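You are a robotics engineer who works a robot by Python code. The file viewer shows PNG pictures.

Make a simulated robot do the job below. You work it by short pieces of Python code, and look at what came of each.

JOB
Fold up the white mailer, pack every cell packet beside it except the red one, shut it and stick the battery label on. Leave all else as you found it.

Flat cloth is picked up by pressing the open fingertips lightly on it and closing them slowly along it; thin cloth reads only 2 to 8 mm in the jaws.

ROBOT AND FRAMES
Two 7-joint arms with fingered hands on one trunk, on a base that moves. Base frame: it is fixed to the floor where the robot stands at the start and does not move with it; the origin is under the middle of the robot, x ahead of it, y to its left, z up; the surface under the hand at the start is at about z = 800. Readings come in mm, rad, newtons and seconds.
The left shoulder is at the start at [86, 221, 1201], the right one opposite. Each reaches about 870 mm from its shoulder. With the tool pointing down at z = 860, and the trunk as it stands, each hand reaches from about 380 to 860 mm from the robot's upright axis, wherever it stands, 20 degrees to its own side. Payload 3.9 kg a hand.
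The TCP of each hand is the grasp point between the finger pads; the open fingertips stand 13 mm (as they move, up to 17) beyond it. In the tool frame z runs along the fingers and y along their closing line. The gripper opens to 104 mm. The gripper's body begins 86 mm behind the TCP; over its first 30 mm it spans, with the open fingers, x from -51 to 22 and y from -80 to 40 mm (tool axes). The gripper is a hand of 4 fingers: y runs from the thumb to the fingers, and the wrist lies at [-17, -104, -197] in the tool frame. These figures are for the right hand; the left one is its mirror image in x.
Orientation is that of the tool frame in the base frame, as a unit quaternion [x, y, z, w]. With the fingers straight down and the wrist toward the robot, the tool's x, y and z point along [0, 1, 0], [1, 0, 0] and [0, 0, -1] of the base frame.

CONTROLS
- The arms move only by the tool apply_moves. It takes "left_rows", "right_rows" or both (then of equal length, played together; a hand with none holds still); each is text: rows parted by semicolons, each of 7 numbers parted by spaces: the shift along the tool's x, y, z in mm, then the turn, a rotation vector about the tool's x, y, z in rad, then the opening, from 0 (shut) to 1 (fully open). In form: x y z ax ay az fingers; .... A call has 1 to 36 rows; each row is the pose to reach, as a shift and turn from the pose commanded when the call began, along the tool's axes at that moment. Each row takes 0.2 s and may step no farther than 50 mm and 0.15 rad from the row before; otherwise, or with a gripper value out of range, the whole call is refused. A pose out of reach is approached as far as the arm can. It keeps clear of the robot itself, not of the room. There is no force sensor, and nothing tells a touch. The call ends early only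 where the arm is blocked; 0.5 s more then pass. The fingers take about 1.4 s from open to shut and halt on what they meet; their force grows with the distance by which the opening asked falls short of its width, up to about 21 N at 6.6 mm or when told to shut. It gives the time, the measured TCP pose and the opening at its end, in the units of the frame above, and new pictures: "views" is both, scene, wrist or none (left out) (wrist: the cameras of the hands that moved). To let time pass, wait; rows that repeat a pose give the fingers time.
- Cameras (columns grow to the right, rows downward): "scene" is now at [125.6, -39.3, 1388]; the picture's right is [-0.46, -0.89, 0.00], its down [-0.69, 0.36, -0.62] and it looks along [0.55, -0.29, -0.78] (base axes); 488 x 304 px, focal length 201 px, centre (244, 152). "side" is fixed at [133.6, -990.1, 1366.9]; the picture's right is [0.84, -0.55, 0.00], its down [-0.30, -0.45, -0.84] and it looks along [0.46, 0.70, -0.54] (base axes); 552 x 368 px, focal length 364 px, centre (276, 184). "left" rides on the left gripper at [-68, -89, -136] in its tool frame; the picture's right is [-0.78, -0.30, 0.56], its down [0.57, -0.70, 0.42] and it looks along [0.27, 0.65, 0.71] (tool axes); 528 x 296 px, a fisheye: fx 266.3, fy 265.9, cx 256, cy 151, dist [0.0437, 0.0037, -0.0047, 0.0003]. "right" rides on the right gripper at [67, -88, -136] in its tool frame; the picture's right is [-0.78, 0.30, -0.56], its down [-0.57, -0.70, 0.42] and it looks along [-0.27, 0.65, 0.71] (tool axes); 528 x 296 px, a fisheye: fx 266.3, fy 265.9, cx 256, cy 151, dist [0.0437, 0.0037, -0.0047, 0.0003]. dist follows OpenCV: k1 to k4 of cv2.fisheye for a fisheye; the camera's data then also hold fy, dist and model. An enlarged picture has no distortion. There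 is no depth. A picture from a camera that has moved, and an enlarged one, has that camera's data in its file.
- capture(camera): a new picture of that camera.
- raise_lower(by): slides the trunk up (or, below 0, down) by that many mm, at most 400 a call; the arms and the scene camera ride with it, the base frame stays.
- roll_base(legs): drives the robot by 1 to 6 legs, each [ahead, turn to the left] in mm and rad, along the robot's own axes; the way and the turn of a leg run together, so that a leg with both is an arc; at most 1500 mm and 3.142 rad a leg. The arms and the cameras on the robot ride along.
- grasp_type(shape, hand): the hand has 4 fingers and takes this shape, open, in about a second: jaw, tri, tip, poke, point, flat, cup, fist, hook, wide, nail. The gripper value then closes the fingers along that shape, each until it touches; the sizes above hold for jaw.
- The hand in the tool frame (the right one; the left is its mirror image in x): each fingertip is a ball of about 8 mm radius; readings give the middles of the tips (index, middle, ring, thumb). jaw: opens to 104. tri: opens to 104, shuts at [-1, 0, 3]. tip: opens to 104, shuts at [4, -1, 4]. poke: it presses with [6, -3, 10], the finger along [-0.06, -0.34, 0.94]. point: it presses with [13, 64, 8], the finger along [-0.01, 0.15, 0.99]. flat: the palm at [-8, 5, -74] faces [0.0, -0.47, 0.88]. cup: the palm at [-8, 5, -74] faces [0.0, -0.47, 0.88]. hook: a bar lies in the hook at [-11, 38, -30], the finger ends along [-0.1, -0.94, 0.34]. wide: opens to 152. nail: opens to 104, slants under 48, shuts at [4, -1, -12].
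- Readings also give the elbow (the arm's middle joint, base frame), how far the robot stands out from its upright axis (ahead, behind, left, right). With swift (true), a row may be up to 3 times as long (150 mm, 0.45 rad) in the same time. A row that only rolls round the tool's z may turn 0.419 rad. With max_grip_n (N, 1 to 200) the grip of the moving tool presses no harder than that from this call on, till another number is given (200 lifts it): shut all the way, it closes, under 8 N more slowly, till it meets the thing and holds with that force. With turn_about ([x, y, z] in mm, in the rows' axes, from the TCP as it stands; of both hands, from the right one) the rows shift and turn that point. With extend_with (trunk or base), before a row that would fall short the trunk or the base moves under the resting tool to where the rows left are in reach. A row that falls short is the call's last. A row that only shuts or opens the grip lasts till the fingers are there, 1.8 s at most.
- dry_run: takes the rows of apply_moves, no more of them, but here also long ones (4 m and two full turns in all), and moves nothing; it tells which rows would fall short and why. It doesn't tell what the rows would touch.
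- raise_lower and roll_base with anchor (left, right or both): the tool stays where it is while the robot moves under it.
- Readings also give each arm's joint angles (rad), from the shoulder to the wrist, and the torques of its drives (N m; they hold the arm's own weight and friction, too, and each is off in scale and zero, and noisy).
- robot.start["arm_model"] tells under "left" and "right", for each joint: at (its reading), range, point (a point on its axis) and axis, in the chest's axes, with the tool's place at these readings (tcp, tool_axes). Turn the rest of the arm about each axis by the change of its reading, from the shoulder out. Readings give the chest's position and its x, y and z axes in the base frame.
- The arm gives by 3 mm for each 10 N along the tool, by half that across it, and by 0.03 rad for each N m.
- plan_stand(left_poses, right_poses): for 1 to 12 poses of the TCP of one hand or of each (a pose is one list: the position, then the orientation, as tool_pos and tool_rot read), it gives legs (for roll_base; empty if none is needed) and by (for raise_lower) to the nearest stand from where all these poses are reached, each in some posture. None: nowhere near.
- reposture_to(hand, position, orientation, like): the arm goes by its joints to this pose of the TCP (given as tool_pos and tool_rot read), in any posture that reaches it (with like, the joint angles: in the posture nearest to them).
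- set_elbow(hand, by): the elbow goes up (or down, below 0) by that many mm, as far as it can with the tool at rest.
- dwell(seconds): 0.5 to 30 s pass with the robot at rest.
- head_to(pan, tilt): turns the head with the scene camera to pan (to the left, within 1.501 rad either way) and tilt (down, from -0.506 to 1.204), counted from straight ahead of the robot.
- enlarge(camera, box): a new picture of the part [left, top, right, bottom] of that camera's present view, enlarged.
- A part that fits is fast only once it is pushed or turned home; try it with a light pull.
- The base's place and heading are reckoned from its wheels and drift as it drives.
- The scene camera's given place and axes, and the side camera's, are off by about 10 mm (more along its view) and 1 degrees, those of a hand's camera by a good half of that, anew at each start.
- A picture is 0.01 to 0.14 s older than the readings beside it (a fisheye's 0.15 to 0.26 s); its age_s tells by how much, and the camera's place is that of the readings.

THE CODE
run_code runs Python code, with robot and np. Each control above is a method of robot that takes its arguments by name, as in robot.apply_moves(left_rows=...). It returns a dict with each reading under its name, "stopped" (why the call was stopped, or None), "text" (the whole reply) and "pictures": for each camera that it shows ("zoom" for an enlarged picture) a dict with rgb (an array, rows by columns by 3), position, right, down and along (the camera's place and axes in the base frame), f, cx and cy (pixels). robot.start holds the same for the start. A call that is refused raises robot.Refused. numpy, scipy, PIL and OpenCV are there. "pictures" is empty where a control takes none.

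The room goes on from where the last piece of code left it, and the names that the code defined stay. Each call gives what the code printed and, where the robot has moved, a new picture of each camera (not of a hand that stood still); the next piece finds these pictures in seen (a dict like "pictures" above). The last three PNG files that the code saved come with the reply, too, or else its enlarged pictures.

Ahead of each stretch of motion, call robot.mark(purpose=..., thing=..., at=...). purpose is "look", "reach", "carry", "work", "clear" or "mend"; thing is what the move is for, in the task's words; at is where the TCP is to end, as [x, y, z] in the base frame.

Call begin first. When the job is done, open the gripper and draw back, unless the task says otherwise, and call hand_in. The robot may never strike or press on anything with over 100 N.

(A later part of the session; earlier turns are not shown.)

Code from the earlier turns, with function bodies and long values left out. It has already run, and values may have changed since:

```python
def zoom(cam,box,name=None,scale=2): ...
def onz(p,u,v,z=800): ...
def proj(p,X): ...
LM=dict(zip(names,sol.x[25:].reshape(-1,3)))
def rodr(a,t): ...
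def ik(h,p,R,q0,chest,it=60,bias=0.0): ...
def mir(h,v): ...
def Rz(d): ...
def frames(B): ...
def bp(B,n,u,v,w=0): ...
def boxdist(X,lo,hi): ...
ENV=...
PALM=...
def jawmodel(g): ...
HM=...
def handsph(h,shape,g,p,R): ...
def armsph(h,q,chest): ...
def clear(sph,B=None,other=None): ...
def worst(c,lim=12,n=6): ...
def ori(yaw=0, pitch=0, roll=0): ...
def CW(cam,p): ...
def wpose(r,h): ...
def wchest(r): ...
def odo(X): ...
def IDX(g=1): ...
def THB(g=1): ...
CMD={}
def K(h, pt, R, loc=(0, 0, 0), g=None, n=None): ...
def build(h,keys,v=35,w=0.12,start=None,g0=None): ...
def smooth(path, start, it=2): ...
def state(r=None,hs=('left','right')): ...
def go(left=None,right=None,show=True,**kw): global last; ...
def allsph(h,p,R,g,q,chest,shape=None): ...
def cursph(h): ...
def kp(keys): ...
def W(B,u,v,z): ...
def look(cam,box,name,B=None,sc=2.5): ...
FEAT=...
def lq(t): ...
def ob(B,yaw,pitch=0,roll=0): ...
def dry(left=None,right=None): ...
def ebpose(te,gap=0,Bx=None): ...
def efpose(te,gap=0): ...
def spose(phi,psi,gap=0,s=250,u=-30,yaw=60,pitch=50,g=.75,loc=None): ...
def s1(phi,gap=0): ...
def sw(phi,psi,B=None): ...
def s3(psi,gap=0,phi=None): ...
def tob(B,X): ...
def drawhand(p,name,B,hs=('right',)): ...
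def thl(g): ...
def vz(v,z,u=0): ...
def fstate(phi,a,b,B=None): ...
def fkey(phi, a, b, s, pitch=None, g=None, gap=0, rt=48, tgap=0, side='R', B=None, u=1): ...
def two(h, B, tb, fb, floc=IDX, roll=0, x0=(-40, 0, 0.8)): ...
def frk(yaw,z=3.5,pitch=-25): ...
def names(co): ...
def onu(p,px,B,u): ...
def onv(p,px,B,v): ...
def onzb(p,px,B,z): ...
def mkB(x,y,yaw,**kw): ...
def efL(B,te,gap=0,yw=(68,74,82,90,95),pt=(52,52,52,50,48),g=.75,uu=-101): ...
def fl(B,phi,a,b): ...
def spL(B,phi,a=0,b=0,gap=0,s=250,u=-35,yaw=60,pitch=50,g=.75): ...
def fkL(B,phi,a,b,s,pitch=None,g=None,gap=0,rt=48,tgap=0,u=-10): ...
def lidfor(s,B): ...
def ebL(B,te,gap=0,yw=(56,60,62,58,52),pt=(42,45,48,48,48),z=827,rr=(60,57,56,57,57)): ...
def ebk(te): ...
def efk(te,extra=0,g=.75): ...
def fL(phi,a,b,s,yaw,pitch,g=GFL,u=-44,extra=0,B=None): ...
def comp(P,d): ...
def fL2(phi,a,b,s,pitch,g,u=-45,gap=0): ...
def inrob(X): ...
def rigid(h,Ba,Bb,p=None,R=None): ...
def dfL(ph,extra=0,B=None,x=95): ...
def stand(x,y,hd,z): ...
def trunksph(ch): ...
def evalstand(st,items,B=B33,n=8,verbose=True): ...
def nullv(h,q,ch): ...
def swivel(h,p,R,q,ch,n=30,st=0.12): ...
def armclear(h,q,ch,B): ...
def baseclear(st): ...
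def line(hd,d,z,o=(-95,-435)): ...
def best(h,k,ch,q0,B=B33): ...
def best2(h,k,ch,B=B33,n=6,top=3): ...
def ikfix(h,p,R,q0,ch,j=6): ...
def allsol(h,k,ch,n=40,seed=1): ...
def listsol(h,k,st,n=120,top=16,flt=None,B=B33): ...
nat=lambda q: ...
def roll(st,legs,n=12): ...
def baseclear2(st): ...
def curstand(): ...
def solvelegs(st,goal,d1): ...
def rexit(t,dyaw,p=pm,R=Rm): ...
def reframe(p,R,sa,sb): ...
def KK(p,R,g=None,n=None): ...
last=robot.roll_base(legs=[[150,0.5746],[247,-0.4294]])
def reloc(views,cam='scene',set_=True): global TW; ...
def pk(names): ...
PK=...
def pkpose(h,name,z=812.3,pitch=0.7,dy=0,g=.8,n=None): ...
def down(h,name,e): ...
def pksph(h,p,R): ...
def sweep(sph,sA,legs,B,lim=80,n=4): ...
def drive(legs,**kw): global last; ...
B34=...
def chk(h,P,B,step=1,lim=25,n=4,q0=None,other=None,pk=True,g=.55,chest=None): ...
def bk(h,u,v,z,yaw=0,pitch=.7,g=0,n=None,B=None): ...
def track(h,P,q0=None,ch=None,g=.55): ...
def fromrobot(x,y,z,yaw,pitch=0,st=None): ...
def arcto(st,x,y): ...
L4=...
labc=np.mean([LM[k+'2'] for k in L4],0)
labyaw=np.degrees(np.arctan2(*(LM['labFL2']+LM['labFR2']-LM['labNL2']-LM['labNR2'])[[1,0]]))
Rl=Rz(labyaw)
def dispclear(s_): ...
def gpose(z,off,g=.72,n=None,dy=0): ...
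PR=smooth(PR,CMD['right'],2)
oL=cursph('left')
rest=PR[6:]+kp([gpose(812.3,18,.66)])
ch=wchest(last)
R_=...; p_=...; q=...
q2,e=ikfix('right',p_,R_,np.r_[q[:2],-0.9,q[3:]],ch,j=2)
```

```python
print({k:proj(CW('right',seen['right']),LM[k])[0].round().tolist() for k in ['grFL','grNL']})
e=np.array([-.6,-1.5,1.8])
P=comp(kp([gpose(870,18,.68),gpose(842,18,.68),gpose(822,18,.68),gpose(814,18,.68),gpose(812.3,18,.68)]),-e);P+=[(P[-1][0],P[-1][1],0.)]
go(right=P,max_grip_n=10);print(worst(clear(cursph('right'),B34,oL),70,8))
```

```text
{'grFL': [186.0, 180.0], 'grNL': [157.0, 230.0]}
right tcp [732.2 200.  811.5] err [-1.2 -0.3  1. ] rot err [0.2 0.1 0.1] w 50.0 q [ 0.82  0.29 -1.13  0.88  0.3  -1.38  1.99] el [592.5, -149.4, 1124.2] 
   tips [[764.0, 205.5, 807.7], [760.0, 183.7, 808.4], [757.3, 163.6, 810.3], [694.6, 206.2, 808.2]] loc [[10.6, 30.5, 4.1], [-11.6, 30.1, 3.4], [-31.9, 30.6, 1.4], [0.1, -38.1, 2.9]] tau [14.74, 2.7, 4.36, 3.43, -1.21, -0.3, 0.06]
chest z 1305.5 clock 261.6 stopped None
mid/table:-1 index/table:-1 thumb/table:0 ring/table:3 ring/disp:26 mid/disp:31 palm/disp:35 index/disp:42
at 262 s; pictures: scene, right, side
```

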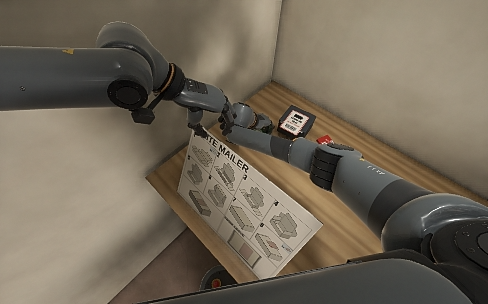

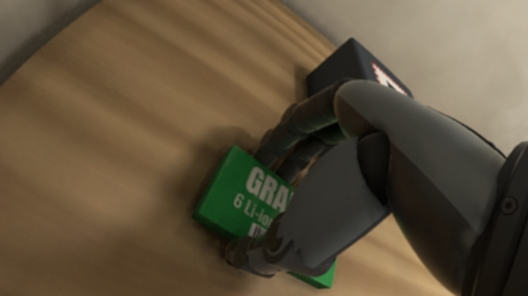

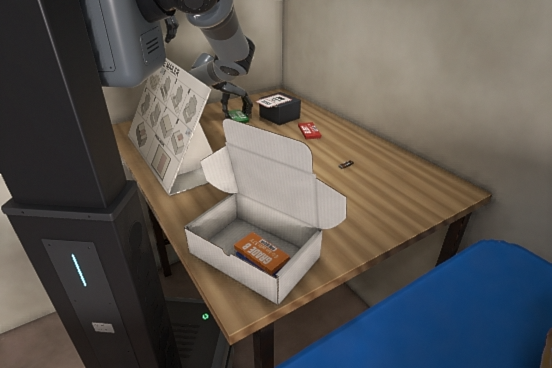

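```python
print(np.round(PALM).tolist())
for g in (0.03,.3,.5,.8):
    M=jawmodel(g);print(g,'idx',np.round(M['index'],0)[::2].tolist());print('   thb',np.round(M['thumb'],0)[::2].tolist())
print(list(HM))
```

```text
[[5.0, 22.0, -86.0, 17.0], [3.0, 9.0, -93.0, 17.0], [1.0, -5.0, -100.0, 17.0], [-1.0, -18.0, -106.0, 17.0], [-3.0, -32.0, -113.0, 17.0], [-5.0, -45.0, -120.0, 17.0], [-14.0, 22.0, -86.0, 17.0], [-15.0, 9.0, -93.0, 17.0], [-15.0, -5.0, -100.0, 17.0], [-16.0, -18.0, -106.0, 17.0], [-16.0, -32.0, -113.0, 17.0], [-17.0, -45.0, -120.0, 17.0], [-33.0, 22.0, -84.0, 16.0], [-32.0, 9.0, -91.0, 16.0], [-32.0, -5.0, -98.0, 16.0], [-31.0, -18.0, -106.0, 16.0], [-31.0, -32.0, -113.0, 16.0], [-30.0, -45.0, -120.0, 16.0], [-17.0, -55.0, -132.0, 38.0], [-17.0, -65.0, -145.0, 38.0], [67.0, -90.0, -140.0, 21.0], [48.0, -85.0, -145.0, 21.0], [30.0, -80.0, -150.0, 21.0]]
0.03 idx [[12.0, 30.0, -80.0, 10.0], [11.0, 30.0, -62.0, 10.0], [10.0, 29.0, -43.0, 10.0], [9.0, 29.0, -34.0, 10.0], [9.0, 23.0, -18.0, 10.0], [8.0, 19.0, -10.0, 8.0], [7.0, 10.0, 4.0, 8.0]]
   thb [[0.0, -24.0, -95.0, 15.0], [0.0, -29.0, -64.0, 15.0], [0.0, -31.0, -48.0, 11.0], [0.0, -25.0, -28.0, 11.0], [0.0, -22.0, -18.0, 9.0], [0.0, -14.0, -5.0, 9.0]]
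0.3 idx [[12.0, 30.0, -80.0, 10.0], [11.0, 34.0, -62.0, 10.0], [11.0, 38.0, -44.0, 10.0], [10.0, 40.0, -35.0, 10.0], [9.0, 35.0, -19.0, 10.0], [9.0, 33.0, -11.0, 8.0], [8.0, 23.0, 4.0, 8.0]]
   thb [[0.0, -24.0, -95.0, 15.0], [0.0, -34.0, -65.0, 15.0], [0.0, -39.0, -50.0, 11.0], [0.0, -36.0, -30.0, 11.0], [0.0, -34.0, -19.0, 9.0], [0.0, -27.0, -5.0, 9.0]]
0.5 idx [[12.0, 30.0, -80.0, 10.0], [11.0, 36.0, -63.0, 10.0], [11.0, 42.0, -46.0, 10.0], [11.0, 45.0, -37.0, 10.0], [10.0, 43.0, -20.0, 10.0], [10.0, 41.0, -11.0, 8.0], [10.0, 34.0, 4.0, 8.0]]
   thb [[0.0, -24.0, -95.0, 15.0], [0.0, -36.0, -66.0, 15.0], [0.0, -43.0, -52.0, 11.0], [0.0, -42.0, -31.0, 11.0], [0.0, -42.0, -20.0, 9.0], [0.0, -37.0, -5.0, 9.0]]
0.8 idx [[12.0, 30.0, -80.0, 10.0], [12.0, 38.0, -64.0, 10.0], [12.0, 46.0, -47.0, 10.0], [11.0, 51.0, -39.0, 10.0], [11.0, 52.0, -21.0, 10.0], [11.0, 52.0, -13.0, 8.0], [11.0, 49.0, 4.0, 8.0]]
   thb [[0.0, -24.0, -95.0, 15.0], [0.0, -38.0, -67.0, 15.0], [0.0, -45.0, -53.0, 11.0], [0.0, -49.0, -32.0, 11.0], [0.0, -51.0, -21.0, 9.0], [0.0, -50.0, -6.0, 9.0]]
['point']
at 262 s; pictures: none, as the robot has not moved
```

```python
def twopose(h,T,I,zhint,floc=IDX):
    # thumb tip at T, finger tip at I, tool z as near as possible to zhint
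    L=np.linalg.norm(I-T);f_=lambda g:np.linalg.norm(floc(g)-THB(g))-L
    from scipy.optimize import brentq
    g=0. if f_(0)>0 else (1. if f_(1)<0 else brentq(f_,0,1))
    a=mir(h,floc(g))-mir(h,THB(g));a/=np.linalg.norm(a);b=np.array([0,0,1.]);b-=a*(a@b);b/=np.linalg.norm(b)
    A=(I-T)/L;Bv=np.array(zhint,float);Bv-=A*(A@Bv);Bv/=np.linalg.norm(Bv)
    R=np.c_[A,Bv,np.cross(A,Bv)]@np.c_[a,b,np.cross(a,b)].T
    return dict(p=(T+I)/2-R@(mir(h,floc(g))+mir(h,THB(g)))/2,R=R,g=float(g),loc=np.zeros(3),n=1)
def hcl(h,k,B,drop={'index':1,'thumb':1},skip=(),g=None):
    s_=handsph(h,'jaw',k['g'] if g is None else g,k['p'],k['R'])
    for n_,c in drop.items(): s_[n_]=(s_[n_][0][:-c],s_[n_][1][:-c])
    c=clear(s_,B);return {a:b for a,b in c.items() if a[1] not in skip}
S3=(-78,-385,18,1305);ch3=stand(*S3);Bb=Rz(B34['yaw'])
def keyturn(ph,psi,a=53,b=11,vT=-88,vI=-88,B=None,gT=0,gI=0):
    Bx=dict(B or B34,tuck=ph);T=bp(Bx,'tuck',294+a,vT,-9.4-gT);I=bp(Bx,'lid',294-b,vI,9.4+gI) if b>0 else bp(Bx,'tuck',294-b,vI,9.4+gI)
    y=(I-T)/np.linalg.norm(I-T);z0=Bb@[0,1,0];z0=z0-y*(y@z0);x=np.cross(y,z0/np.linalg.norm(z0))
    return twopose('right',T,I,z0/np.linalg.norm(z0)*np.cos(np.radians(psi))+x*np.sin(np.radians(psi))),Bx
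q0=np.array([.3,1.2,-.6,1.3,1.2,-1.2,-.5])
for dv in (0,20,-20):
  for ph in (0,30,60,100):
    for psi in (-15,0,15,30):
        k,Bx=keyturn(ph,psi,vT=-88+max(dv,0),vI=-88+max(-dv,0));q,e=ik('right',k['p'],k['R'],q0,ch3,bias=.05)
        c=hcl('right',k,Bx)
        if min(c.values())>-3: print(dv,ph,psi,'g %.2f'%k['g'],tob(B34,k['p']+k['R']@[-17,-104,-197]).round(),q.round(1),'ERR %.0f'%e if e>2 else '',worst(c,8,3))
```

```text
0 0 0 g 0.48 [  52. -285.  349.] [ 0.3  1.2 -0.3  1.5  2.2 -1.7  1.7]  thumb/tuck:0 index/lid:1 index/dustR:1
0 0 15 g 0.48 [   2. -276.  354.] [-0.   1.2 -0.   1.7  2.1 -1.5  2. ]  thumb/tuck:-2 index/lid:3 index/dustR:5
0 30 0 g 0.44 [  -7. -285.  337.] [-0.   1.2 -0.   1.7  2.1 -1.4  1.4]  index/lid:-2 index/dustR:-2 thumb/tuck:1
0 30 15 g 0.44 [ -55. -276.  320.] [-0.3  1.3  0.1  1.8  2.2 -1.2  1.5]  thumb/tuck:-1 index/lid:1 index/dustR:2
0 60 15 g 0.37 [ -93. -277.  262.] [-0.4  1.1  0.1  1.7  2.4 -1.   1. ]  index/lid:-2 index/dustR:-2 thumb/tuck:-1
0 60 30 g 0.37 [-125. -256.  228.] [-0.4  1.   0.1  1.8  2.5 -0.9  1. ]  thumb/tuck:-3 index/lid:0 index/dustR:1
20 0 0 g 0.51 [  57. -234.  401.] [ 0.2  1.2 -0.2  1.7  1.9 -1.7  2. ]  index/lid:-0 index/dustR:-0 thumb/tuck:1
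20 30 0 g 0.47 [ -26. -231.  388.] [-0.2  1.4  0.1  2.   1.9 -1.2  1.7]  index/lid:-1 index/dustR:-1 thumb/tuck:1
20 30 15 g 0.47 [ -73. -223.  369.] [-0.5  1.4  0.2  2.1  1.9 -0.9  1.8]  thumb/tuck:-1 index/lid:2 index/dustR:3
20 60 0 g 0.41 [-101. -225.  339.] [-0.6  1.4  0.2  2.1  1.9 -0.7  1.3]  index/lid:-2 index/dustR:-2 thumb/tuck:2
20 60 15 g 0.41 [-134. -218.  301.] [-0.7  1.3  0.2  2.1  2.1 -0.5  1.2]  thumb/tuck:0 index/lid:1 index/dustR:1
20 60 30 g 0.41 [-162. -198.  262.] [-0.7  1.2  0.2  2.1  2.3 -0.3  1.1]  thumb/tuck:-3 index/lid:2 index/dustR:3
20 100 15 g 0.32 [-158. -206.  161.] [-0.5  0.6  0.2  1.8  2.5 -0.8  0.1]  index/lid:-3 index/dustR:-3 thumb/tuck:0
20 100 30 g 0.32 [-152. -188.  113.] [-0.4  0.5  0.2  1.6  2.6 -0.9  0. ]  index/lid:-2 index/dustR:-2 thumb/tuck:-2
-20 0 0 g 0.51 [  46. -298.  288.] [ 0.8  1.4 -1.1  1.2  2.8 -1.6  1.3]  thumb/tuck:-1 palm/dustR:1 index/lid:1
-20 0 15 g 0.51 [  -4. -290.  295.] [ 1.   0.8 -1.3  0.1  2.8 -2.   1.3] ERR 115 thumb/tuck:-3 index/lid:3
-20 30 15 g 0.47 [ -34. -291.  261.] [-0.   1.3 -0.2  1.5  2.6 -1.3  1.3]  thumb/tuck:-2 index/lid:1 index/dustR:6
at 262 s; pictures: none, as the robot has not moved
```

```python
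Bd=dict(B34,dustR=47)
for b in (11,-12,-20):
  for ph in (0,30,60,90):
    o=[]
    for dv in (10,20,30):
        for psi in (-15,-7,0,7,15,25,35):
            k,Bx=keyturn(ph,psi,a=55,b=b,vT=-88+dv,vI=-88,B=Bd);c=hcl('right',k,Bx);o.append((min(c.values()),dv,psi,k,c))
    o.sort(key=lambda a:-a[0])
    for m,dv,psi,k,c in o[:2]: print(b,ph,'dv',dv,'psi',psi,'g %.2f'%k['g'],tob(B34,k['p']+k['R']@[-17,-104,-197]).round(),worst(c,8,4))
```

```text
11 0 dv 30 psi 15 g 0.56 [   5. -201.  420.] index/dustR:-4 thumb/tuck:-2 index/lid:2 index/tuck:6
11 0 dv 30 psi 25 g 0.56 [ -27. -189.  417.] thumb/tuck:-4 index/dustR:-1 index/lid:3 index/tuck:7
11 30 dv 30 psi 25 g 0.52 [-109. -184.  368.] thumb/tuck:-2 index/dustR:-2 index/lid:3 index/tuck:8
11 30 dv 30 psi 35 g 0.52 [-134. -168.  351.] thumb/tuck:-4 index/dustR:1 index/lid:4
11 60 dv 30 psi 35 g 0.46 [-181. -161.  255.] index/dustR:-4 thumb/tuck:-3 index/lid:3
11 60 dv 20 psi 35 g 0.42 [-170. -190.  246.] index/dustR:-7 thumb/tuck:-3 index/lid:2
11 90 dv 30 psi 7 g 0.40 [-176. -182.  226.] index/dustR:-9 mid/dustR:-7 ring/dustR:-0 index/lid:0
11 90 dv 30 psi 35 g 0.40 [-177. -151.  136.] index/dustR:-9 thumb/tuck:-2 index/lid:1 mid/dustR:3
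-12 0 dv 10 psi 0 g 0.30 [  77. -252.  398.] index/tuck:1 thumb/tuck:2 index/lid:4 index/dustR:7
-12 0 dv 20 psi 7 g 0.33 [  59. -213.  431.] thumb/tuck:1 index/tuck:1 index/lid:6
-12 30 dv 10 psi 0 g 0.30 [ -17. -252.  385.] index/dustR:1 index/tuck:1 thumb/tuck:2 index/lid:4
-12 30 dv 20 psi 7 g 0.33 [ -49. -213.  405.] thumb/tuck:1 index/tuck:1 index/lid:6 index/dustR:6
-12 60 dv 30 psi 7 g 0.37 [-144. -177.  341.] index/tuck:1 thumb/tuck:1 index/dustR:3 index/lid:7
-12 60 dv 30 psi 15 g 0.37 [-160. -172.  319.] thumb/tuck:0 index/tuck:2 index/dustR:3 index/lid:7
-12 90 dv 30 psi 7 g 0.37 [-180. -177.  226.] index/dustR:-6 mid/dustR:-4 index/tuck:1 thumb/tuck:1
-12 90 dv 30 psi 0 g 0.37 [-176. -178.  250.] mid/dustR:-6 index/dustR:-5 index/tuck:-1 ring/dustR:-1
-20 0 dv 10 psi 0 g 0.23 [  92. -246.  404.] index/tuck:1 thumb/tuck:2
-20 0 dv 10 psi 7 g 0.23 [  69. -244.  411.] thumb/tuck:1 index/tuck:2
-20 30 dv 10 psi 0 g 0.23 [  -6. -246.  399.] index/tuck:1 thumb/tuck:2
-20 30 dv 10 psi 7 g 0.23 [ -30. -244.  393.] thumb/tuck:1 index/tuck:2
-20 60 dv 20 psi 7 g 0.26 [-129. -201.  350.] index/tuck:1 thumb/tuck:2 index/dustR:7
-20 60 dv 30 psi 15 g 0.32 [-160. -156.  342.] thumb/tuck:1 index/tuck:1
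-20 90 dv 30 psi 7 g 0.32 [-189. -161.  245.] index/tuck:0 index/dustR:0 thumb/tuck:2 mid/dustR:4
-20 90 dv 30 psi 35 g 0.32 [-195. -132.  155.] thumb/tuck:-1 index/dustR:1 index/tuck:4
at 262 s; pictures: none, as the robot has not moved
```

```python
def ktkey(ph,B=None,gT=0,gI=0,lead=0):
    I_=lambda a:float(np.interp(ph,[0,30,60,100],a))
    return keyturn(ph,I_([2,6,12,20]),a=52,b=11,vT=-68,vI=-88,B=B,gT=gT,gI=gI)
def flappinch(ph,B=None,lead=0,g=0.03,beta=45,s_=100,d=32,back=0,tuck=45):
    Bx=dict(B or B34,dustR=ph,tuck=tuck);t,Rf=frames(Bx)['dustR'];es,ed,en=Rf[:,0],-Rf[:,1],-Rf[:,2]
    z=-(np.cos(np.radians(beta))*ed+np.sin(np.radians(beta))*es);R=np.c_[np.cross(en,z),en,z]
    R=rodr(-es,np.radians(lead))@R
    return K('right',bp(Bx,'dustR',146.5+s_,-103.5-d,0)-z*back,R,(0,0,3),g=g,n=1),Bx
def Lhold(B=None,z=12,u=0,v=62,yaw=-15,pitch=22,g=.25): return K('left',W(B or B34,u,v,z),ob(B or B34,yaw,pitch),THB(g),g=g,n=1)
def dfk(h,ph,al,B=None,s_=104,d=38,yaw=68,pitch=45,g=.1,tuck=45,extra=0):
    B=B or B34;sg=1 if h=='left' else -1;n_='dustL' if sg>0 else 'dustR';Bx=dict(B,dustL=ph,dustR=ph,lid=180-al-B['back'],tuck=tuck)
    return K(h,bp(Bx,n_,146.5+s_,sg*(103.5+d),-9.4-extra),ob(B,-sg*yaw,pitch),IDX(g),g=g,n=1),Bx
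def tuckk(ph,al,B=None,a=42,v=10,yaw=-15,pitch=35,g=.1,extra=0):
    B=B or B34;Bx=dict(B,dustL=87,dustR=87,lid=180-al-B['back'],tuck=ph)
    return K('left',bp(Bx,'tuck',294+a,v,-9.4-extra),ob(B,yaw,pitch),IDX(g),g=g,n=1),Bx
seqR=[('place',bk('right',0,-10,100),B34),('place',bk('right',0,-10,39),B34)]+[('kt%d'%a,*ktkey(a)) for a in(0,30,60,90)]+[('fp%d'%a,*flappinch(a)) for a in(0,45,90)]+[('df%d/%d'%a,*dfk('right',*a)) for a in((47,78),(93,70),(93,32))]+[('stop',K('right',W(B34,90,-15,45),ob(B34,80,5),IDX(.1),g=.1),tuckk(45,30)[1])]
seqL=[('hold',Lhold(),B34)]+[('df%d/%d'%a,*dfk('left',*a)) for a in((47,78),(93,70),(93,32))]+[('tk%d/%d'%a,*tuckk(*a)) for a in((45,30),(100,30),(100,20))]
def evalseq(h,seq,st,q0,other=None):
    ch=stand(*st);q=np.array(q0,float)
    for nm,k,B in seq:
        q,e=ik(h,k['p'],k['R'],q,ch,it=80,bias=.05);g=k['g'] if k['g'] else .55
        c=clear(allsph(h,k['p'],k['R'],g,q,ch),B,other if nm[:2] in('kt','fp') else None);wr=k['p']+k['R']@mir(h,(-17,-104,-197))
        print('  %-8s'%nm,tob(B34,wr).round(),'wd %.0f'%np.linalg.norm(wr-ch[0]-ch[1]@[70,223 if h=='left' else -223,0]),q.round(1),'ERR %.0f'%e if e>2 else '',worst(c,25,4))
for st in [(-90,-390,16,1305),(-130,-405,18,1305)]:
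    print(st);ch=stand(*st);k=Lhold();qh,e=ik('left',k['p'],k['R'],[.8,.5,-1.5,2,0,-1.2,1.4],ch,bias=.05);oL=allsph('left',k['p'],k['R'],.25,qh,ch)
    evalseq('left',seqL,st,qh);evalseq('right',seqR,st,[0,1.2,-.8,2.2,.2,-.8,1.],oL)
```

```text
(-90, -390, 16, 1305)
  hold     [-142.  118.  166.] wd 538 [ 0.6  0.1 -1.6  1.2 -0.5 -1.2  1.8]  thumb/base:0 thumb/table:3 palm/front:13 palm/brL:13
  df47/78  [-22. 354. 229.] wd 440 [ 1.3  0.8 -2.   1.7 -1.6 -0.7  3. ] ERR 4 index/dustL:-1 thumb/dustL:12 mid/dustL:16
  df93/70  [-52. 328. 216.] wd 437 [ 1.2  0.8 -1.9  1.7 -1.6 -0.6  2.9]  index/dustL:-1 mid/dustL:5 ring/lid:12 mid/lid:12
  df93/32  [-88. 328. 154.] wd 459 [ 1.   0.7 -1.9  1.5 -1.6 -0.7  2.8]  index/dustL:-1 thumb/outL:4 thumb/brL:4 mid/dustL:6
  tk45/30  [-287.   88.  241.] wd 479 [ 0.4 -0.  -1.6  1.5 -0.8 -1.5  1.7]  thumb/tuck:-9 mid/tuck:-2 index/tuck:-1 ring/tuck:0
  tk100/30 [-267.   88.  207.] wd 502 [ 0.4 -0.  -1.6  1.4 -0.9 -1.4  1.7]  ring/tuck:-7 mid/tuck:-5 index/tuck:-1 ring/lid:4
  tk100/20 [-271.   88.  180.] wd 517 [ 0.3 -0.1 -1.6  1.3 -1.  -1.4  1.8]  ring/tuck:-9 mid/tuck:-5 ring/lid:-2 index/tuck:-1
  place    [-106.  -25.  296.] wd 349 [-0.   1.2 -0.7  2.2  0.2 -0.9  1.1]  ring/lid:7 mid/lid:11 index/lid:11 palm/lid:19
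  place    [-106.  -25.  235.] wd 388 [-0.   1.1 -0.8  2.   0.  -0.8  1.1]  ring/lid:18 ring/back:21 thumb/front:22 mid/lid:22
  kt0      [  51. -233.  401.] wd 519 [ 0.3  1.2 -0.3  1.7  1.9 -1.7  2. ]  thumb/tuck:-1 index/lid:-0 index/dustR:0 index/tuck:5
  kt30     [ -44. -229.  382.] wd 446 [-0.1  1.3  0.   2.   1.8 -1.2  1.8]  thumb/tuck:-1 index/lid:-0 index/dustR:0 index/tuck:5
  kt60     [-127. -219.  310.] wd 410 [-0.5  1.   0.2  2.1  1.7 -0.8  1.5]  thumb/tuck:-1 index/lid:-0 index/dustR:0 index/tuck:5
  kt90     [-163. -205.  192.] wd 452 [-0.4  0.5  0.3  1.9  2.  -0.8  0.6]  index/lid:-1 index/dustR:-1 thumb/tuck:-1 index/tuck:1
  fp0      [ -65. -289.  278.] wd 508 [-0.1  0.7  0.3  1.7  1.7 -1.1 -0.2]  thumb/dustR:-0 ring/dustR:-0 index/dustR:-0 mid/dustR:-0
  fp45     [-163. -161.  258.] wd 384 [-0.4  0.3  0.2  2.1  0.6 -0.6  0.7]  thumb/dustR:-0 mid/dustR:-0 ring/dustR:-0 index/dustR:-0
  fp90     [-145.    0.  262.] wd 339 [-0.5 -0.2 -0.1  2.  -0.9 -0.7  2. ]  fore/o_wrist:-21 thumb/dustR:-0 index/dustR:-0 ring/dustR:-0
  df47/78  [ -22. -354.  229.] wd 598 [ 0.3  0.8 -0.1  0.7 -0.9  1.7  1.2]  index/dustR:-1 thumb/dustR:12 mid/dustR:16
  df93/70  [ -52. -328.  216.] wd 571 [ 0.1  0.8 -0.1  1.  -0.8  1.6  1.2]  index/dustR:-1 mid/dustR:5 ring/lid:12 mid/lid:12
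  df93/32  [ -88. -328.  154.] wd 586 [ 0.   0.8 -0.2  0.8 -0.8  1.6  1. ]  index/dustR:-1 thumb/brR:4 thumb/outR:4 mid/dustR:6
  stop     [  91. -151.  235.] wd 574 [ 0.5  0.8 -0.6  0.9 -1.3  1.2  1.4]  thumb/lid:-4 thumb/back:-4 index/back:-1 index/lid:-1
(-130, -405, 18, 1305)
  hold     [-142.  118.  166.] wd 560 [ 0.7  0.  -1.5  1.1 -0.5 -1.1  1.8]  thumb/base:0 thumb/table:3 palm/front:13 palm/brL:13
  df47/78  [-22. 354. 229.] wd 479 [ 0.2  0.4 -0.7  1.5 -1.2  0.5  1.5]  index/dustL:-1 thumb/dustL:12 mid/dustL:16
  df93/70  [-52. 328. 216.] wd 473 [ 0.2  0.3 -0.7  1.5 -1.2  0.4  1.5]  index/dustL:-1 mid/dustL:5 ring/lid:12 mid/lid:12
  df93/32  [-88. 328. 154.] wd 489 [ 0.   0.2 -0.7  1.4 -1.1  0.5  1.2]  index/dustL:-1 thumb/outL:4 thumb/brL:4 mid/dustL:6
  tk45/30  [-287.   88.  241.] wd 490 [-0.2 -0.2 -1.2  1.4 -1.5 -0.9  1.4]  thumb/tuck:-9 mid/tuck:-2 index/tuck:-1 ring/tuck:0
  tk100/30 [-267.   88.  207.] wd 514 [-0.1 -0.2 -1.2  1.3 -1.4 -0.9  1.5]  ring/tuck:-7 mid/tuck:-5 index/tuck:-1 ring/lid:4
  tk100/20 [-271.   88.  180.] wd 529 [-0.  -0.2 -1.2  1.2 -1.4 -1.   1.6]  ring/tuck:-9 mid/tuck:-5 ring/lid:-2 index/tuck:-1
  place    [-106.  -25.  296.] wd 377 [ 0.1  1.2 -0.7  2.1  0.2 -0.9  1.1]  ring/lid:7 mid/lid:11 index/lid:11 palm/lid:19
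  place    [-106.  -25.  235.] wd 414 [ 0.   1.  -0.8  2.   0.1 -0.8  1.1]  ring/lid:18 ring/back:21 thumb/front:22 mid/lid:22
  kt0      [  51. -233.  401.] wd 549 [ 0.5  1.1 -0.3  1.5  1.8 -1.7  2. ]  thumb/tuck:-1 index/lid:-0 index/dustR:0 index/tuck:5
  kt30     [ -44. -229.  382.] wd 474 [ 0.   1.2 -0.1  1.9  1.8 -1.2  1.8]  thumb/tuck:-1 index/lid:-0 index/dustR:0 index/tuck:5
  kt60     [-127. -219.  310.] wd 433 [-0.3  1.   0.1  2.   1.7 -0.7  1.5]  thumb/tuck:-1 index/lid:-0 index/dustR:0 index/tuck:5
  kt90     [-163. -205.  192.] wd 471 [-0.3  0.5  0.3  1.8  2.  -0.8  0.6]  index/lid:-1 index/dustR:-1 thumb/tuck:-1 index/tuck:1
  fp0      [ -65. -289.  278.] wd 532 [ 0.   0.7  0.2  1.6  1.7 -1.1 -0.2]  thumb/dustR:-0 ring/dustR:-0 index/dustR:-0 mid/dustR:-0
  fp45     [-163. -161.  258.] wd 405 [-0.3  0.3  0.2  2.   0.6 -0.6  0.8]  thumb/dustR:-0 mid/dustR:-0 ring/dustR:-0 index/dustR:-0
  fp90     [-145.    0.  262.] wd 364 [-0.3 -0.2 -0.   2.  -0.9 -0.7  2. ]  fore/o_wrist:-21 thumb/dustR:-0 index/dustR:-0 ring/dustR:-0
  df47/78  [ -22. -354.  229.] wd 621 [ 0.4  0.8 -0.2  0.5 -0.8  1.7  1.1]  index/dustR:-1 thumb/dustR:12 mid/dustR:16
  df93/70  [ -52. -328.  216.] wd 593 [ 0.2  0.8 -0.2  0.8 -0.8  1.6  1.1]  index/dustR:-1 mid/dustR:5 ring/lid:12 mid/lid:12
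  df93/32  [ -88. -328.  154.] wd 605 [ 0.2  0.8 -0.2  0.7 -0.8  1.6  1. ]  index/dustR:-1 thumb/brR:4 thumb/outR:4 mid/dustR:6
  stop     [  91. -151.  235.] wd 603 [ 0.6  0.7 -0.7  0.7 -1.3  1.2  1.3]  thumb/lid:-4 thumb/back:-4 index/back:-1 index/lid:-1
at 262 s; pictures: none, as the robot has not moved
```

```python
sA=curstand();LEGS=arcto(sA,-108,-400);S3=roll(sA,LEGS)[-1];print(LEGS,np.round(S3))
pR,RR_=CMD['right'];cp,cR=reframe([555,-740,1035],ori(-15,1),S3,sA);print(cp)
PR=build('right',[KK(pR+[0,0,9],RR_,0,1),KK(pR+[0,0,30],RR_,0,1),KK(pR+[0,0,85],RR_,0,2),KK(pR+[35,-25,150],ori(-6,1),0),KK(cp,cR,0)],v=36,w=.1)
PR=PR[:3]+smooth(PR[3:],PR[2][:2],1)
def pksph(h,p,R,off=None):
    off=PKOFF if off is None else off
    X=np.array([[x,y,z] for x in np.linspace(-50,50,9) for y in (-23,-8,8,23) for z in (6,)],float)
    return {'pk':(mir(h,X+[-off,-3,0])@R.T+p,np.full(len(X),7.))}
PKOFF=18;qRe=chk('right',PR,B34,lim=50,other=oL if 0 else cursph('left'),step=2)
print([worst(dispclear(dict(s_,**pksph('right',*P_[:2]))),30,1) for s_,P_ in zip(track('right',PR),PR)])
sph={'left':cursph('left'),'right':dict(allsph('right',*PR[-1][:2],.55,qRe,wchest(last)),**pksph('right',*PR[-1][:2]))};sweep(sph,sA,LEGS,B34,n=10,lim=90);dry(right=PR)
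```

```text
[(np.float64(-358.30119899094495), np.float64(-0.61953448577896))] [-108. -400.   16. 1306.]
[ 923.7   -97.88 1035.  ]
0 [552. 527.  20.] [ 0.8  0.3 -1.1  0.9  0.3 -1.4  2. ]  pk/table:6 index/table:8 mid/table:8 ring/disp:8
2 [552. 527.  68.] [ 0.8  0.4 -1.   1.1  0.3 -1.5  1.9]  ring/disp:14 mid/disp:18 index/disp:33 pk/disp:40
4 [560. 515. 117.] [ 0.8  0.5 -1.   1.3  0.3 -1.6  1.9]  mid/disp:34 ring/disp:37 pk/disp:42 index/disp:42
6 [575. 485. 157.] [ 0.8  0.6 -0.9  1.4  0.3 -1.7  1.8]  fore/o_ring:48
8 [586. 422. 177.] [ 0.7  0.8 -0.8  1.6  0.4 -1.6  1.7]  
10 [597. 353. 194.] [ 0.5  1.  -0.7  1.8  0.5 -1.5  1.6]  
12 [607. 284. 210.] [ 0.4  1.3 -0.6  1.9  0.6 -1.3  1.4]  
14 [618. 215. 227.] [ 0.2  1.5 -0.5  1.9  0.7 -1.   1.3]  
15 [623. 180. 235.] [ 0.1  1.6 -0.4  1.9  0.8 -0.9  1.2]  
['ring/bar:17', 'ring/bar:16', 'ring/bar:22', 'pk/label:25', '', '', '', '', '', '', '', '', '', '', '', '']
[ 163. -233.   48. 1306.] ['mid/card:55 index/card:55', '']  [121.  72. 189.]
[ 138. -259.   44. 1306.] ['mid/card:55 index/card:56', '']  [128. 104. 165.]
[ 112. -283.   40. 1306.] ['mid/card:56 ring/card:59', '']  [132. 138. 144.]
[  84. -305.   37. 1306.] ['mid/card:59 ring/card:59', '']  [132. 173. 125.]
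[  54. -326.   33. 1306.] ['ring/card:62 mid/card:65', '']  [129. 210. 108.]
[  24. -345.   30. 1306.] ['ring/card:69 mid/card:75', '']  [123. 248.  94.]
[  -8. -362.   26. 1306.] ['ring/card:80 mid/card:89', 'fore/tuck:81']  [113. 287.  83.]
[ -40. -377.   23. 1306.] ['', 'fore/tuck:72']  [113. 328.  75.]
[ -74. -389.   19. 1306.] ['', 'pk/dustR:73 thumb/dustR:76']  [127. 368.  69.]
[-108. -400.   16. 1306.] ['', 'pk/dustR:81']  [152. 410.  67.]
dry: every row is in reach
at 262 s; pictures: scene, side
```

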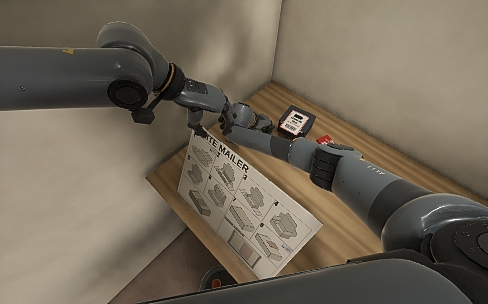

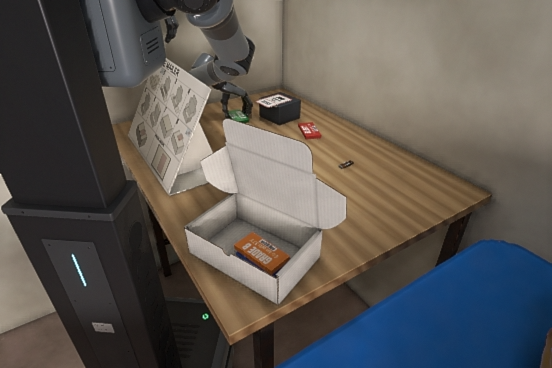

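```python
cp,cR=reframe([565,-722,1012],ori(-15,1),S3,sA)
PR=build('right',[KK(pR+[0,0,9],RR_,0,1),KK(pR+[0,0,30],RR_,0,1),KK(pR+[0,0,85],RR_,0,2),KK(pR+[35,-25,145],ori(-6,1),0),KK(cp,cR,0)],v=36,w=.1)
PR=PR[:3]+smooth(PR[3:],PR[2][:2],1)
robot.mark(purpose='carry',thing='green cell packet',at=odo(cp))
go(right=PR)
sph={'left':cursph('left'),'right':dict(cursph('right'),**pksph('right',*wpose(last,'right')))};sweep(sph,curstand(),LEGS,B34,n=10,lim=70)
```

```text
right tcp [ 920.2  -79.  1011.9] err [-1.2 -1.6 -0.1] rot err [ 0.4  0.  -0.2] w 49.9 q [ 0.22  1.55 -0.57  1.88  0.76 -0.91  1.28] el [669.0, -457.6, 1287.2] 
   tips [[944.8, -60.0, 1008.4], [952.2, -78.7, 1009.4], [959.3, -98.3, 1012.6], [884.3, -90.8, 1008.7]] loc [[9.3, 29.6, 4.1], [-10.8, 30.1, 3.0], [-31.6, 30.0, -0.3], [1.4, -37.8, 2.5]] tau [9.09, 12.89, 9.23, 1.11, -1.29, 0.25, 0.11]
chest z 1304.3 clock 265.3 stopped None
[ 164. -234.   48. 1304.] ['mid/card:55 index/card:56', '']  [119.  70. 188.]
[ 139. -260.   44. 1304.] ['mid/card:55 index/card:57', '']  [127. 103. 164.]
[ 113. -284.   40. 1304.] ['mid/card:56 ring/card:59', '']  [130. 137. 142.]
[  85. -307.   37. 1304.] ['mid/card:59 ring/card:60', '']  [131. 172. 124.]
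[  56. -327.   33. 1304.] ['ring/card:63 mid/card:65', '']  [128. 209. 107.]
[  25. -346.   30. 1304.] ['ring/card:69', '']  [121. 247.  93.]
[  -6. -363.   26. 1304.] ['', 'fore/tuck:64']  [112. 286.  82.]
[ -39. -378.   23. 1304.] ['', 'fore/tuck:46 wrist/tuck:65']  [111. 326.  74.]
[ -73. -390.   19. 1304.] ['', 'fore/tuck:66 pk/dustR:68']  [125. 367.  68.]
[-107. -401.   16. 1304.] ['', 'pk/dustR:59']  [150. 409.  66.]
at 265 s; pictures: scene, right, side
```

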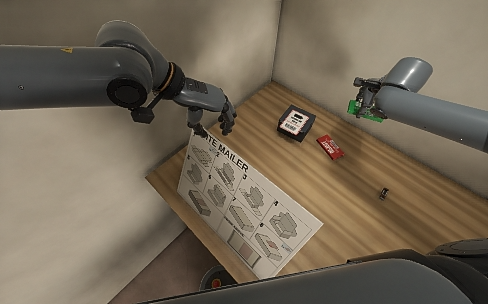

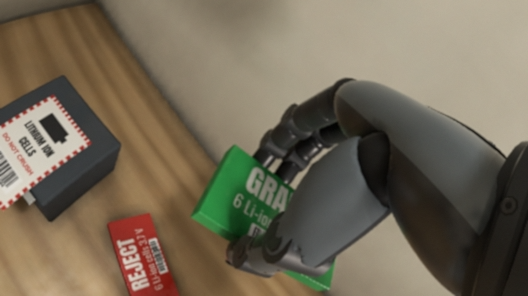

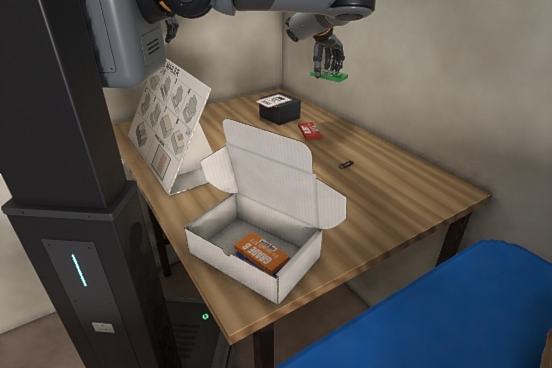

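```python
robot.mark(purpose='carry',thing='green cell packet',at=odo([565,-722,1012]))
drive(LEGS);state()
p=look('scene',[240,95,350,215],'c.png',B34,3.2)
z2=zoom('scene',[165,105,235,205],'a.png',3);print({k:(proj(CW('scene',z2),LM[k])[0]*3).round().tolist() for k in ['cardB','cardF','cardTR']})
```

```text
stopped None stand [-100.7 -399.3   16.1 1303.4]
left tcp [ 316.6 -279.8 1130.1] err [0. 0. 0.] rot err [0. 0. 0.] w 33.3 q [ 1.65  1.22 -1.52  2.31  1.78 -0.69 -0.06] el [91.8, 76.1, 1404.4] 
   tips [[318.6, -306.2, 1126.5], [335.9, -297.0, 1125.6], [355.0, -287.8, 1129.9], [306.5, -258.1, 1127.6]] loc [[-9.0, 24.9, 3.5], [10.6, 23.6, 4.4], [31.8, 23.0, 0.0], [-0.4, -23.9, 2.6]] tau [13.47, 1.34, 7.96, -0.95, -0.61, 0.79, 0.21]
right tcp [ 572.8 -714.2 1011.8] err [0. 0. 0.] rot err [0. 0. 0.] w 49.3 q [ 0.22  1.54 -0.57  1.88  0.76 -0.92  1.28] el [151.7, -859.8, 1288.8] 
   tips [[603.9, -712.8, 1008.3], [599.2, -732.4, 1009.3], [594.9, -752.9, 1012.2], [535.8, -705.2, 1007.5]] loc [[9.3, 29.6, 4.1], [-10.8, 30.1, 3.0], [-31.7, 31.3, -0.1], [-0.7, -38.1, 3.6]] tau [8.71, 12.98, 9.38, 0.97, -1.23, 0.3, 0.06]
chest z 1303.4 clock 268.1 stopped None
{'cardB': [817.0, 325.0], 'cardF': [713.0, 698.0], 'cardTR': [678.0, -36.0]}
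at 268 s; pictures: scene, right, left, side, c.png, a.png
```

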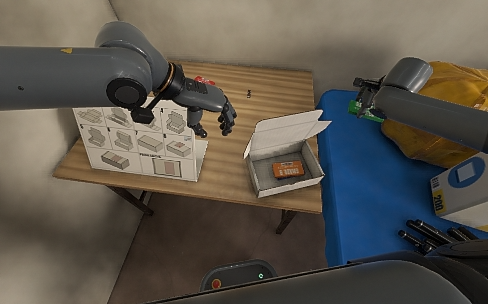

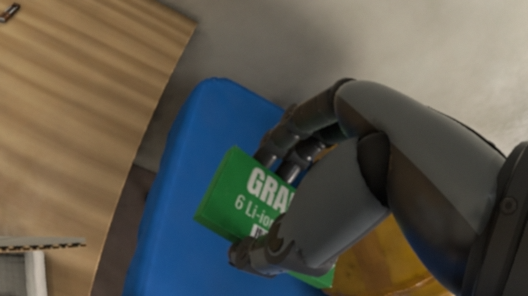

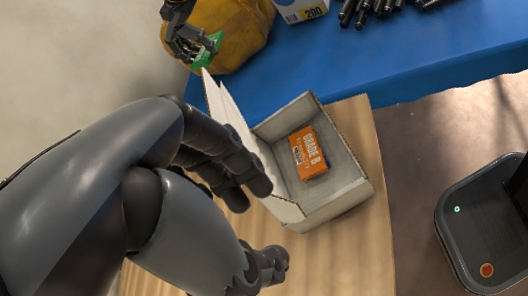

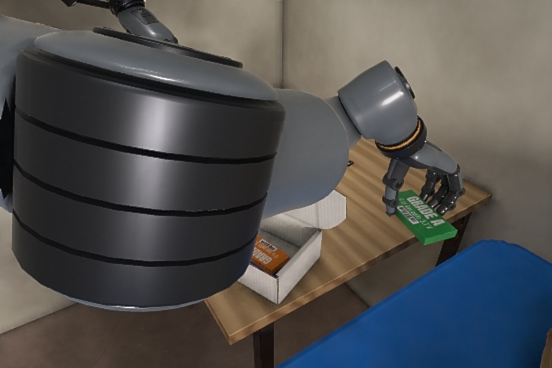

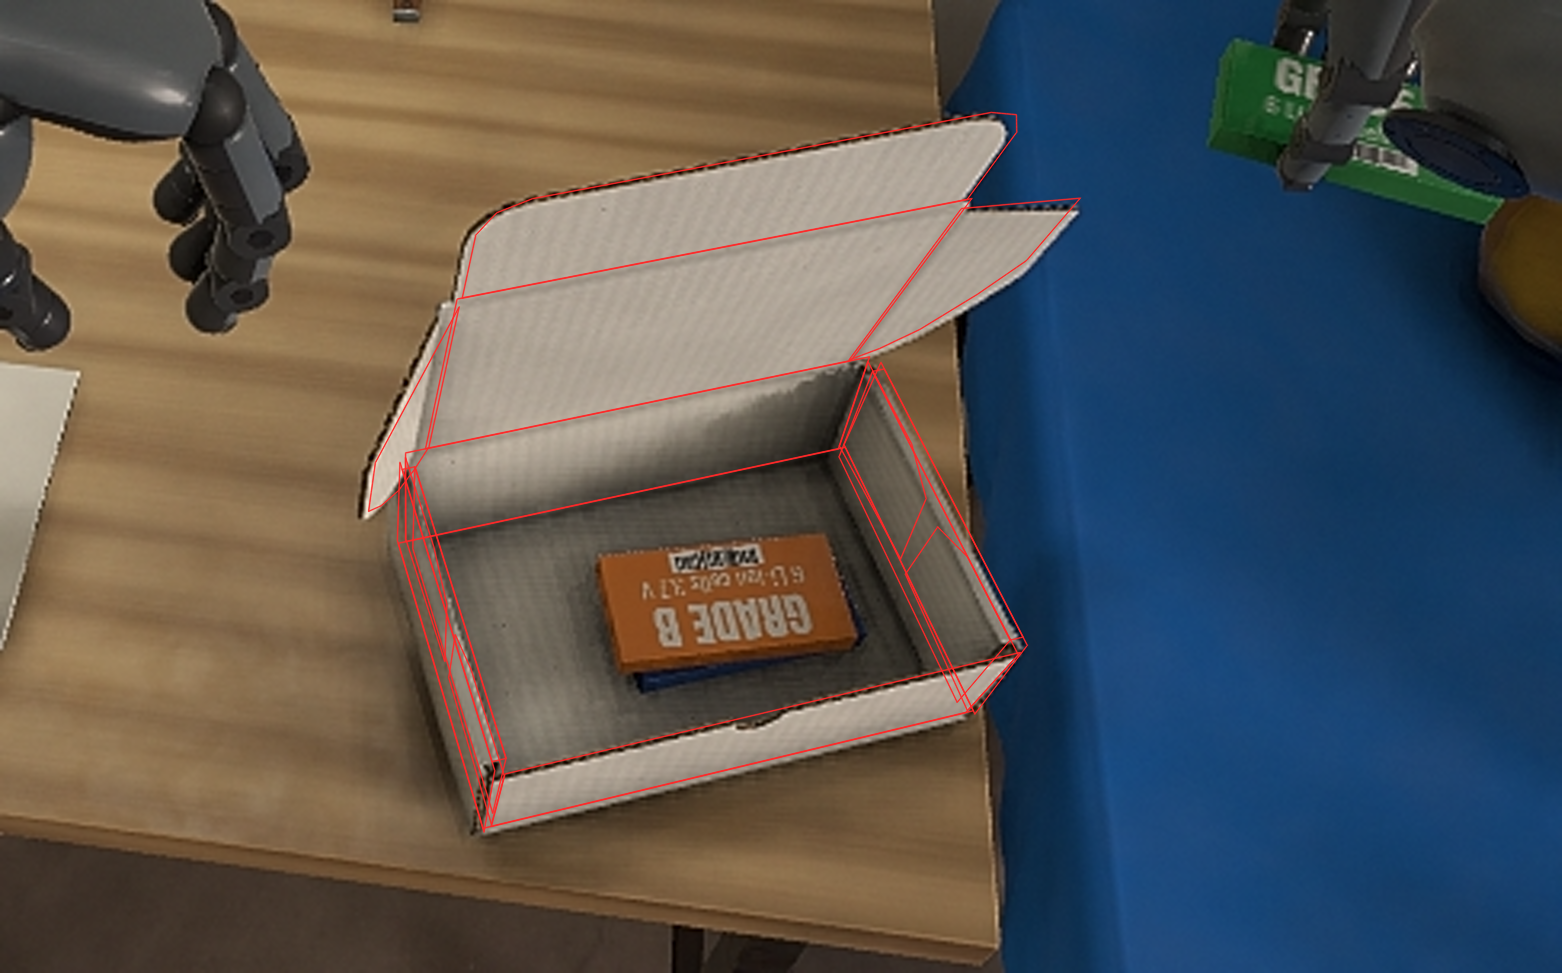

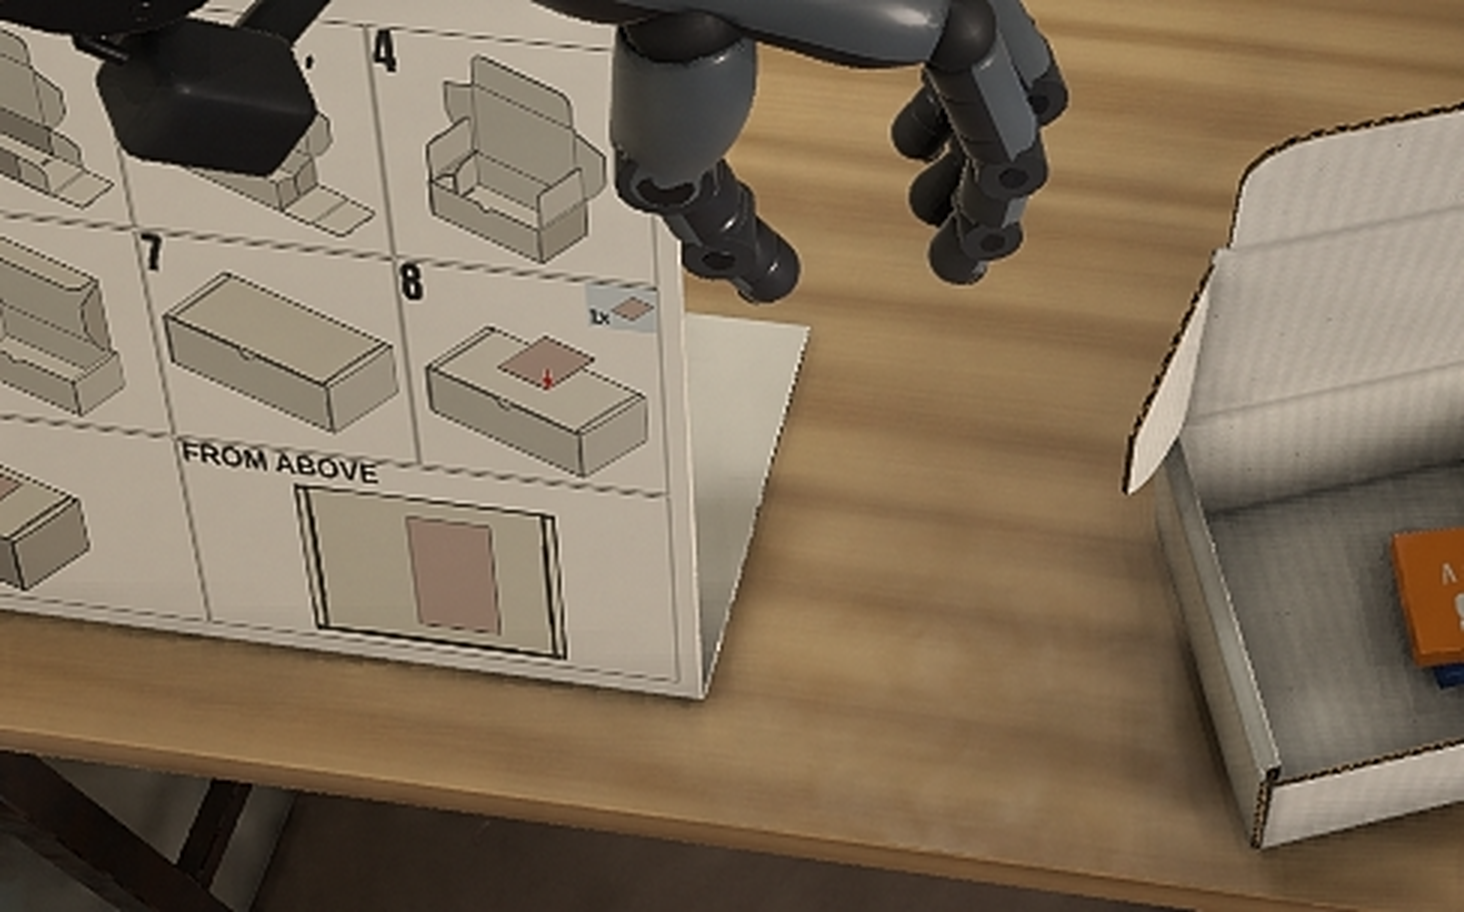

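```python
ENV['cam']=([110,-1015,1340],[160,-965,1395])
z3=zoom('scene',[240,95,350,215])
ft=lambda B,k:tuple(bp(B,FEAT[k][0],*FEAT[k][1:],0.7))
reloc([(z2,3,{'cardB':(811,326),'cardF':(706,698)}),(z3,3.2,{ft(B34,'frontL'):(499,778),ft(B34,'frontR'):(1019,653),ft(B34,'baseFL'):(480,834),ft(B34,'baseFR'):(976,712),ft(B34,'lidL'):(442,304),ft(B34,'dustR'):(1079,207),ft(B34,'backR'):(873,362)})])
z3W=CW('scene',z3)
oc=[tob(B34,onz(z3W,u_/3.2,v_/3.2,826.5)) for u_,v_ in((598,555),(827,534),(858,638),(621,660))];print(np.round(oc),np.mean(oc,0).round(1))
def gk(u,v,z,yaw=0,g=0,n=None): return K('right',W(B34,u,v,z),ob(B34,yaw,.7),(-18,-3,0),g=g,n=n)
GU,GV,GY=-3,-27,-4
PR=build('right',[gk(-10,-262,175,-24),gk(-34,-190,150,-14),gk(-34,-85,125,-6),gk(-14,GV,100,GY),gk(GU,GV,66,GY),gk(GU,GV,49,GY)],v=30,w=.1);PR=smooth(PR,CMD['right'],1)
chk('right',PR+kp([gk(GU,GV,38,GY),gk(GU,GV,38,GY,g=.66)]),B34,lim=40,other=cursph('left'));dry(right=PR)
```

```text
shift [ 1.8  -3.17  0.13] res mm [[0.8, 0.5], [0.6, 1.2], [-1.7, -0.5], [-0.3, 0.7], [0.5, -0.4], [-4.0, 2.6], [1.9, -0.4], [0.7, -2.0], [-1.9, -0.4]]
[ -98.9 -402.5   16.2 1303.4]
[[ 34.  30.  26.]
 [ 19. -80.  26.]
 [-36. -73.  26.]
 [-21.  36.  26.]] [ -1.3 -21.8  26.5]
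0 [  52. -264.  200.] [ 0.1  1.6 -0.5  2.   0.7 -0.8  1.3]  
1 [  26. -255.  187.] [-0.1  1.7 -0.5  2.   0.7 -0.7  1.4]  
2 [   4. -243.  176.] [-0.2  1.8 -0.5  2.1  0.5 -0.6  1.5]  
3 [  -9. -222.  167.] [-0.2  1.8 -0.5  2.1  0.4 -0.5  1.6]  
4 [ -18. -198.  158.] [-0.3  1.8 -0.5  2.2  0.3 -0.5  1.6]  index/dustR:36
5 [ -25. -173.  151.] [-0.3  1.8 -0.5  2.2  0.3 -0.6  1.6]  index/dustR:29
6 [ -27. -147.  144.] [-0.2  1.7 -0.6  2.2  0.3 -0.6  1.5]  index/dustR:31 mid/dustR:36 upper/cam:38 fore/cam:38
7 [ -28. -120.  138.] [-0.2  1.6 -0.6  2.3  0.2 -0.7  1.5]  index/dustR:31 index/lid:32 mid/dustR:36 index/tuck:37
8 [-29. -94. 131.] [-0.1  1.6 -0.7  2.3  0.2 -0.7  1.4]  index/lid:32 index/dustR:34 mid/dustR:35 mid/lid:35
9 [-27. -69. 125.] [-0.1  1.5 -0.7  2.3  0.2 -0.8  1.4]  index/lid:32 ring/lid:33 ring/dustR:33 mid/lid:34
10 [-23. -48. 117.] [-0.   1.4 -0.8  2.3  0.2 -0.9  1.3]  ring/lid:29 index/lid:29 pk/brR:29 pk/inR:29
11 [-16. -29. 108.] [ 0.   1.3 -0.8  2.3  0.1 -0.9  1.3]  ring/lid:24 index/lid:24 pk/brR:25 pk/inR:25
12 [-10. -14.  98.] [ 0.1  1.2 -0.8  2.2  0.1 -0.9  1.3]  ring/lid:19 index/lid:20 mid/lid:22 pk/brR:26
13 [-4. -9. 83.] [ 0.1  1.2 -0.9  2.2  0.1 -0.9  1.3]  ring/lid:16 index/lid:18 mid/lid:19 pk/brR:26
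14 [-0. -9. 66.] [ 0.1  1.1 -0.9  2.1  0.1 -0.9  1.3]  ring/lid:16 index/lid:17 mid/lid:18 pk/inR:25
15 [ 1. -9. 49.] [ 0.1  1.1 -0.9  2.1  0.  -0.9  1.3]  ring/lid:18 index/lid:19 mid/lid:20 thumb/front:24
16 [ 1. -9. 38.] [ 0.1  1.1 -0.9  2.   0.  -0.9  1.3]  ring/lid:20 index/lid:21 pk/base:22 ring/back:22
17 [ 1. -9. 38.] [ 0.1  1.1 -0.9  2.   0.  -0.9  1.3]  ring/lid:17 index/lid:19 index/back:20 mid/lid:20
dry: every row is in reach
at 268 s; pictures: scene, side, 512_zoom.png
```

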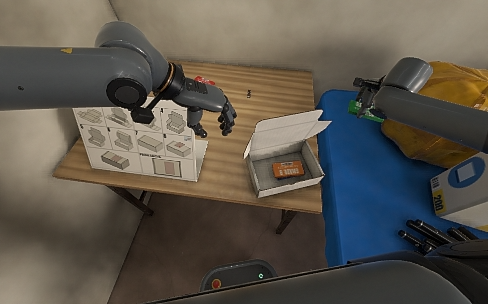

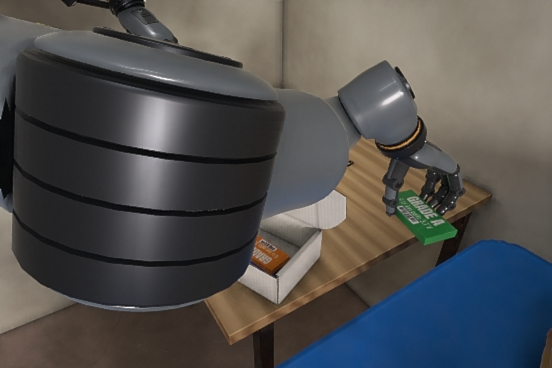

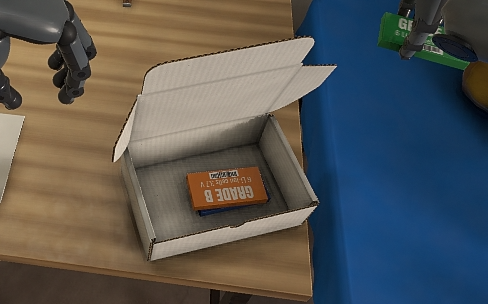

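```python
GU,GV,GY=-2,-25,-5
PR=build('right',[gk(-10,-258,168,-24),gk(-34,-188,142,-14),gk(-34,-85,122,-6),gk(-14,GV,100,GY),gk(GU,GV,66,GY),gk(GU,GV,48,GY)],v=30,w=.1);PR=smooth(PR,CMD['right'],1)
robot.mark(purpose='carry',thing='green cell packet',at=odo(gk(GU,GV,38,GY)['p']))
go(right=PR)
```

```text
right tcp [ 409.9 -493.8  847.6] err [-0.8  0.9 -0.4] rot err [-0.3  0.2 -0.2] w 49.8 q [ 0.09  1.08 -0.91  2.05  0.03 -0.91  1.28] el [126.5, -822.1, 1150.9] 
   tips [[436.2, -476.5, 844.1], [441.8, -496.0, 844.9], [447.5, -517.1, 847.7], [374.6, -503.9, 844.5]] loc [[9.5, 29.9, 3.7], [-10.8, 30.1, 3.0], [-32.6, 29.9, 0.3], [-0.2, -36.8, 2.8]] tau [6.0, 7.12, 6.6, 6.98, -1.32, 0.37, 0.11]
chest z 1303.2 clock 271.9 stopped None
at 272 s; pictures: scene, right, side
```

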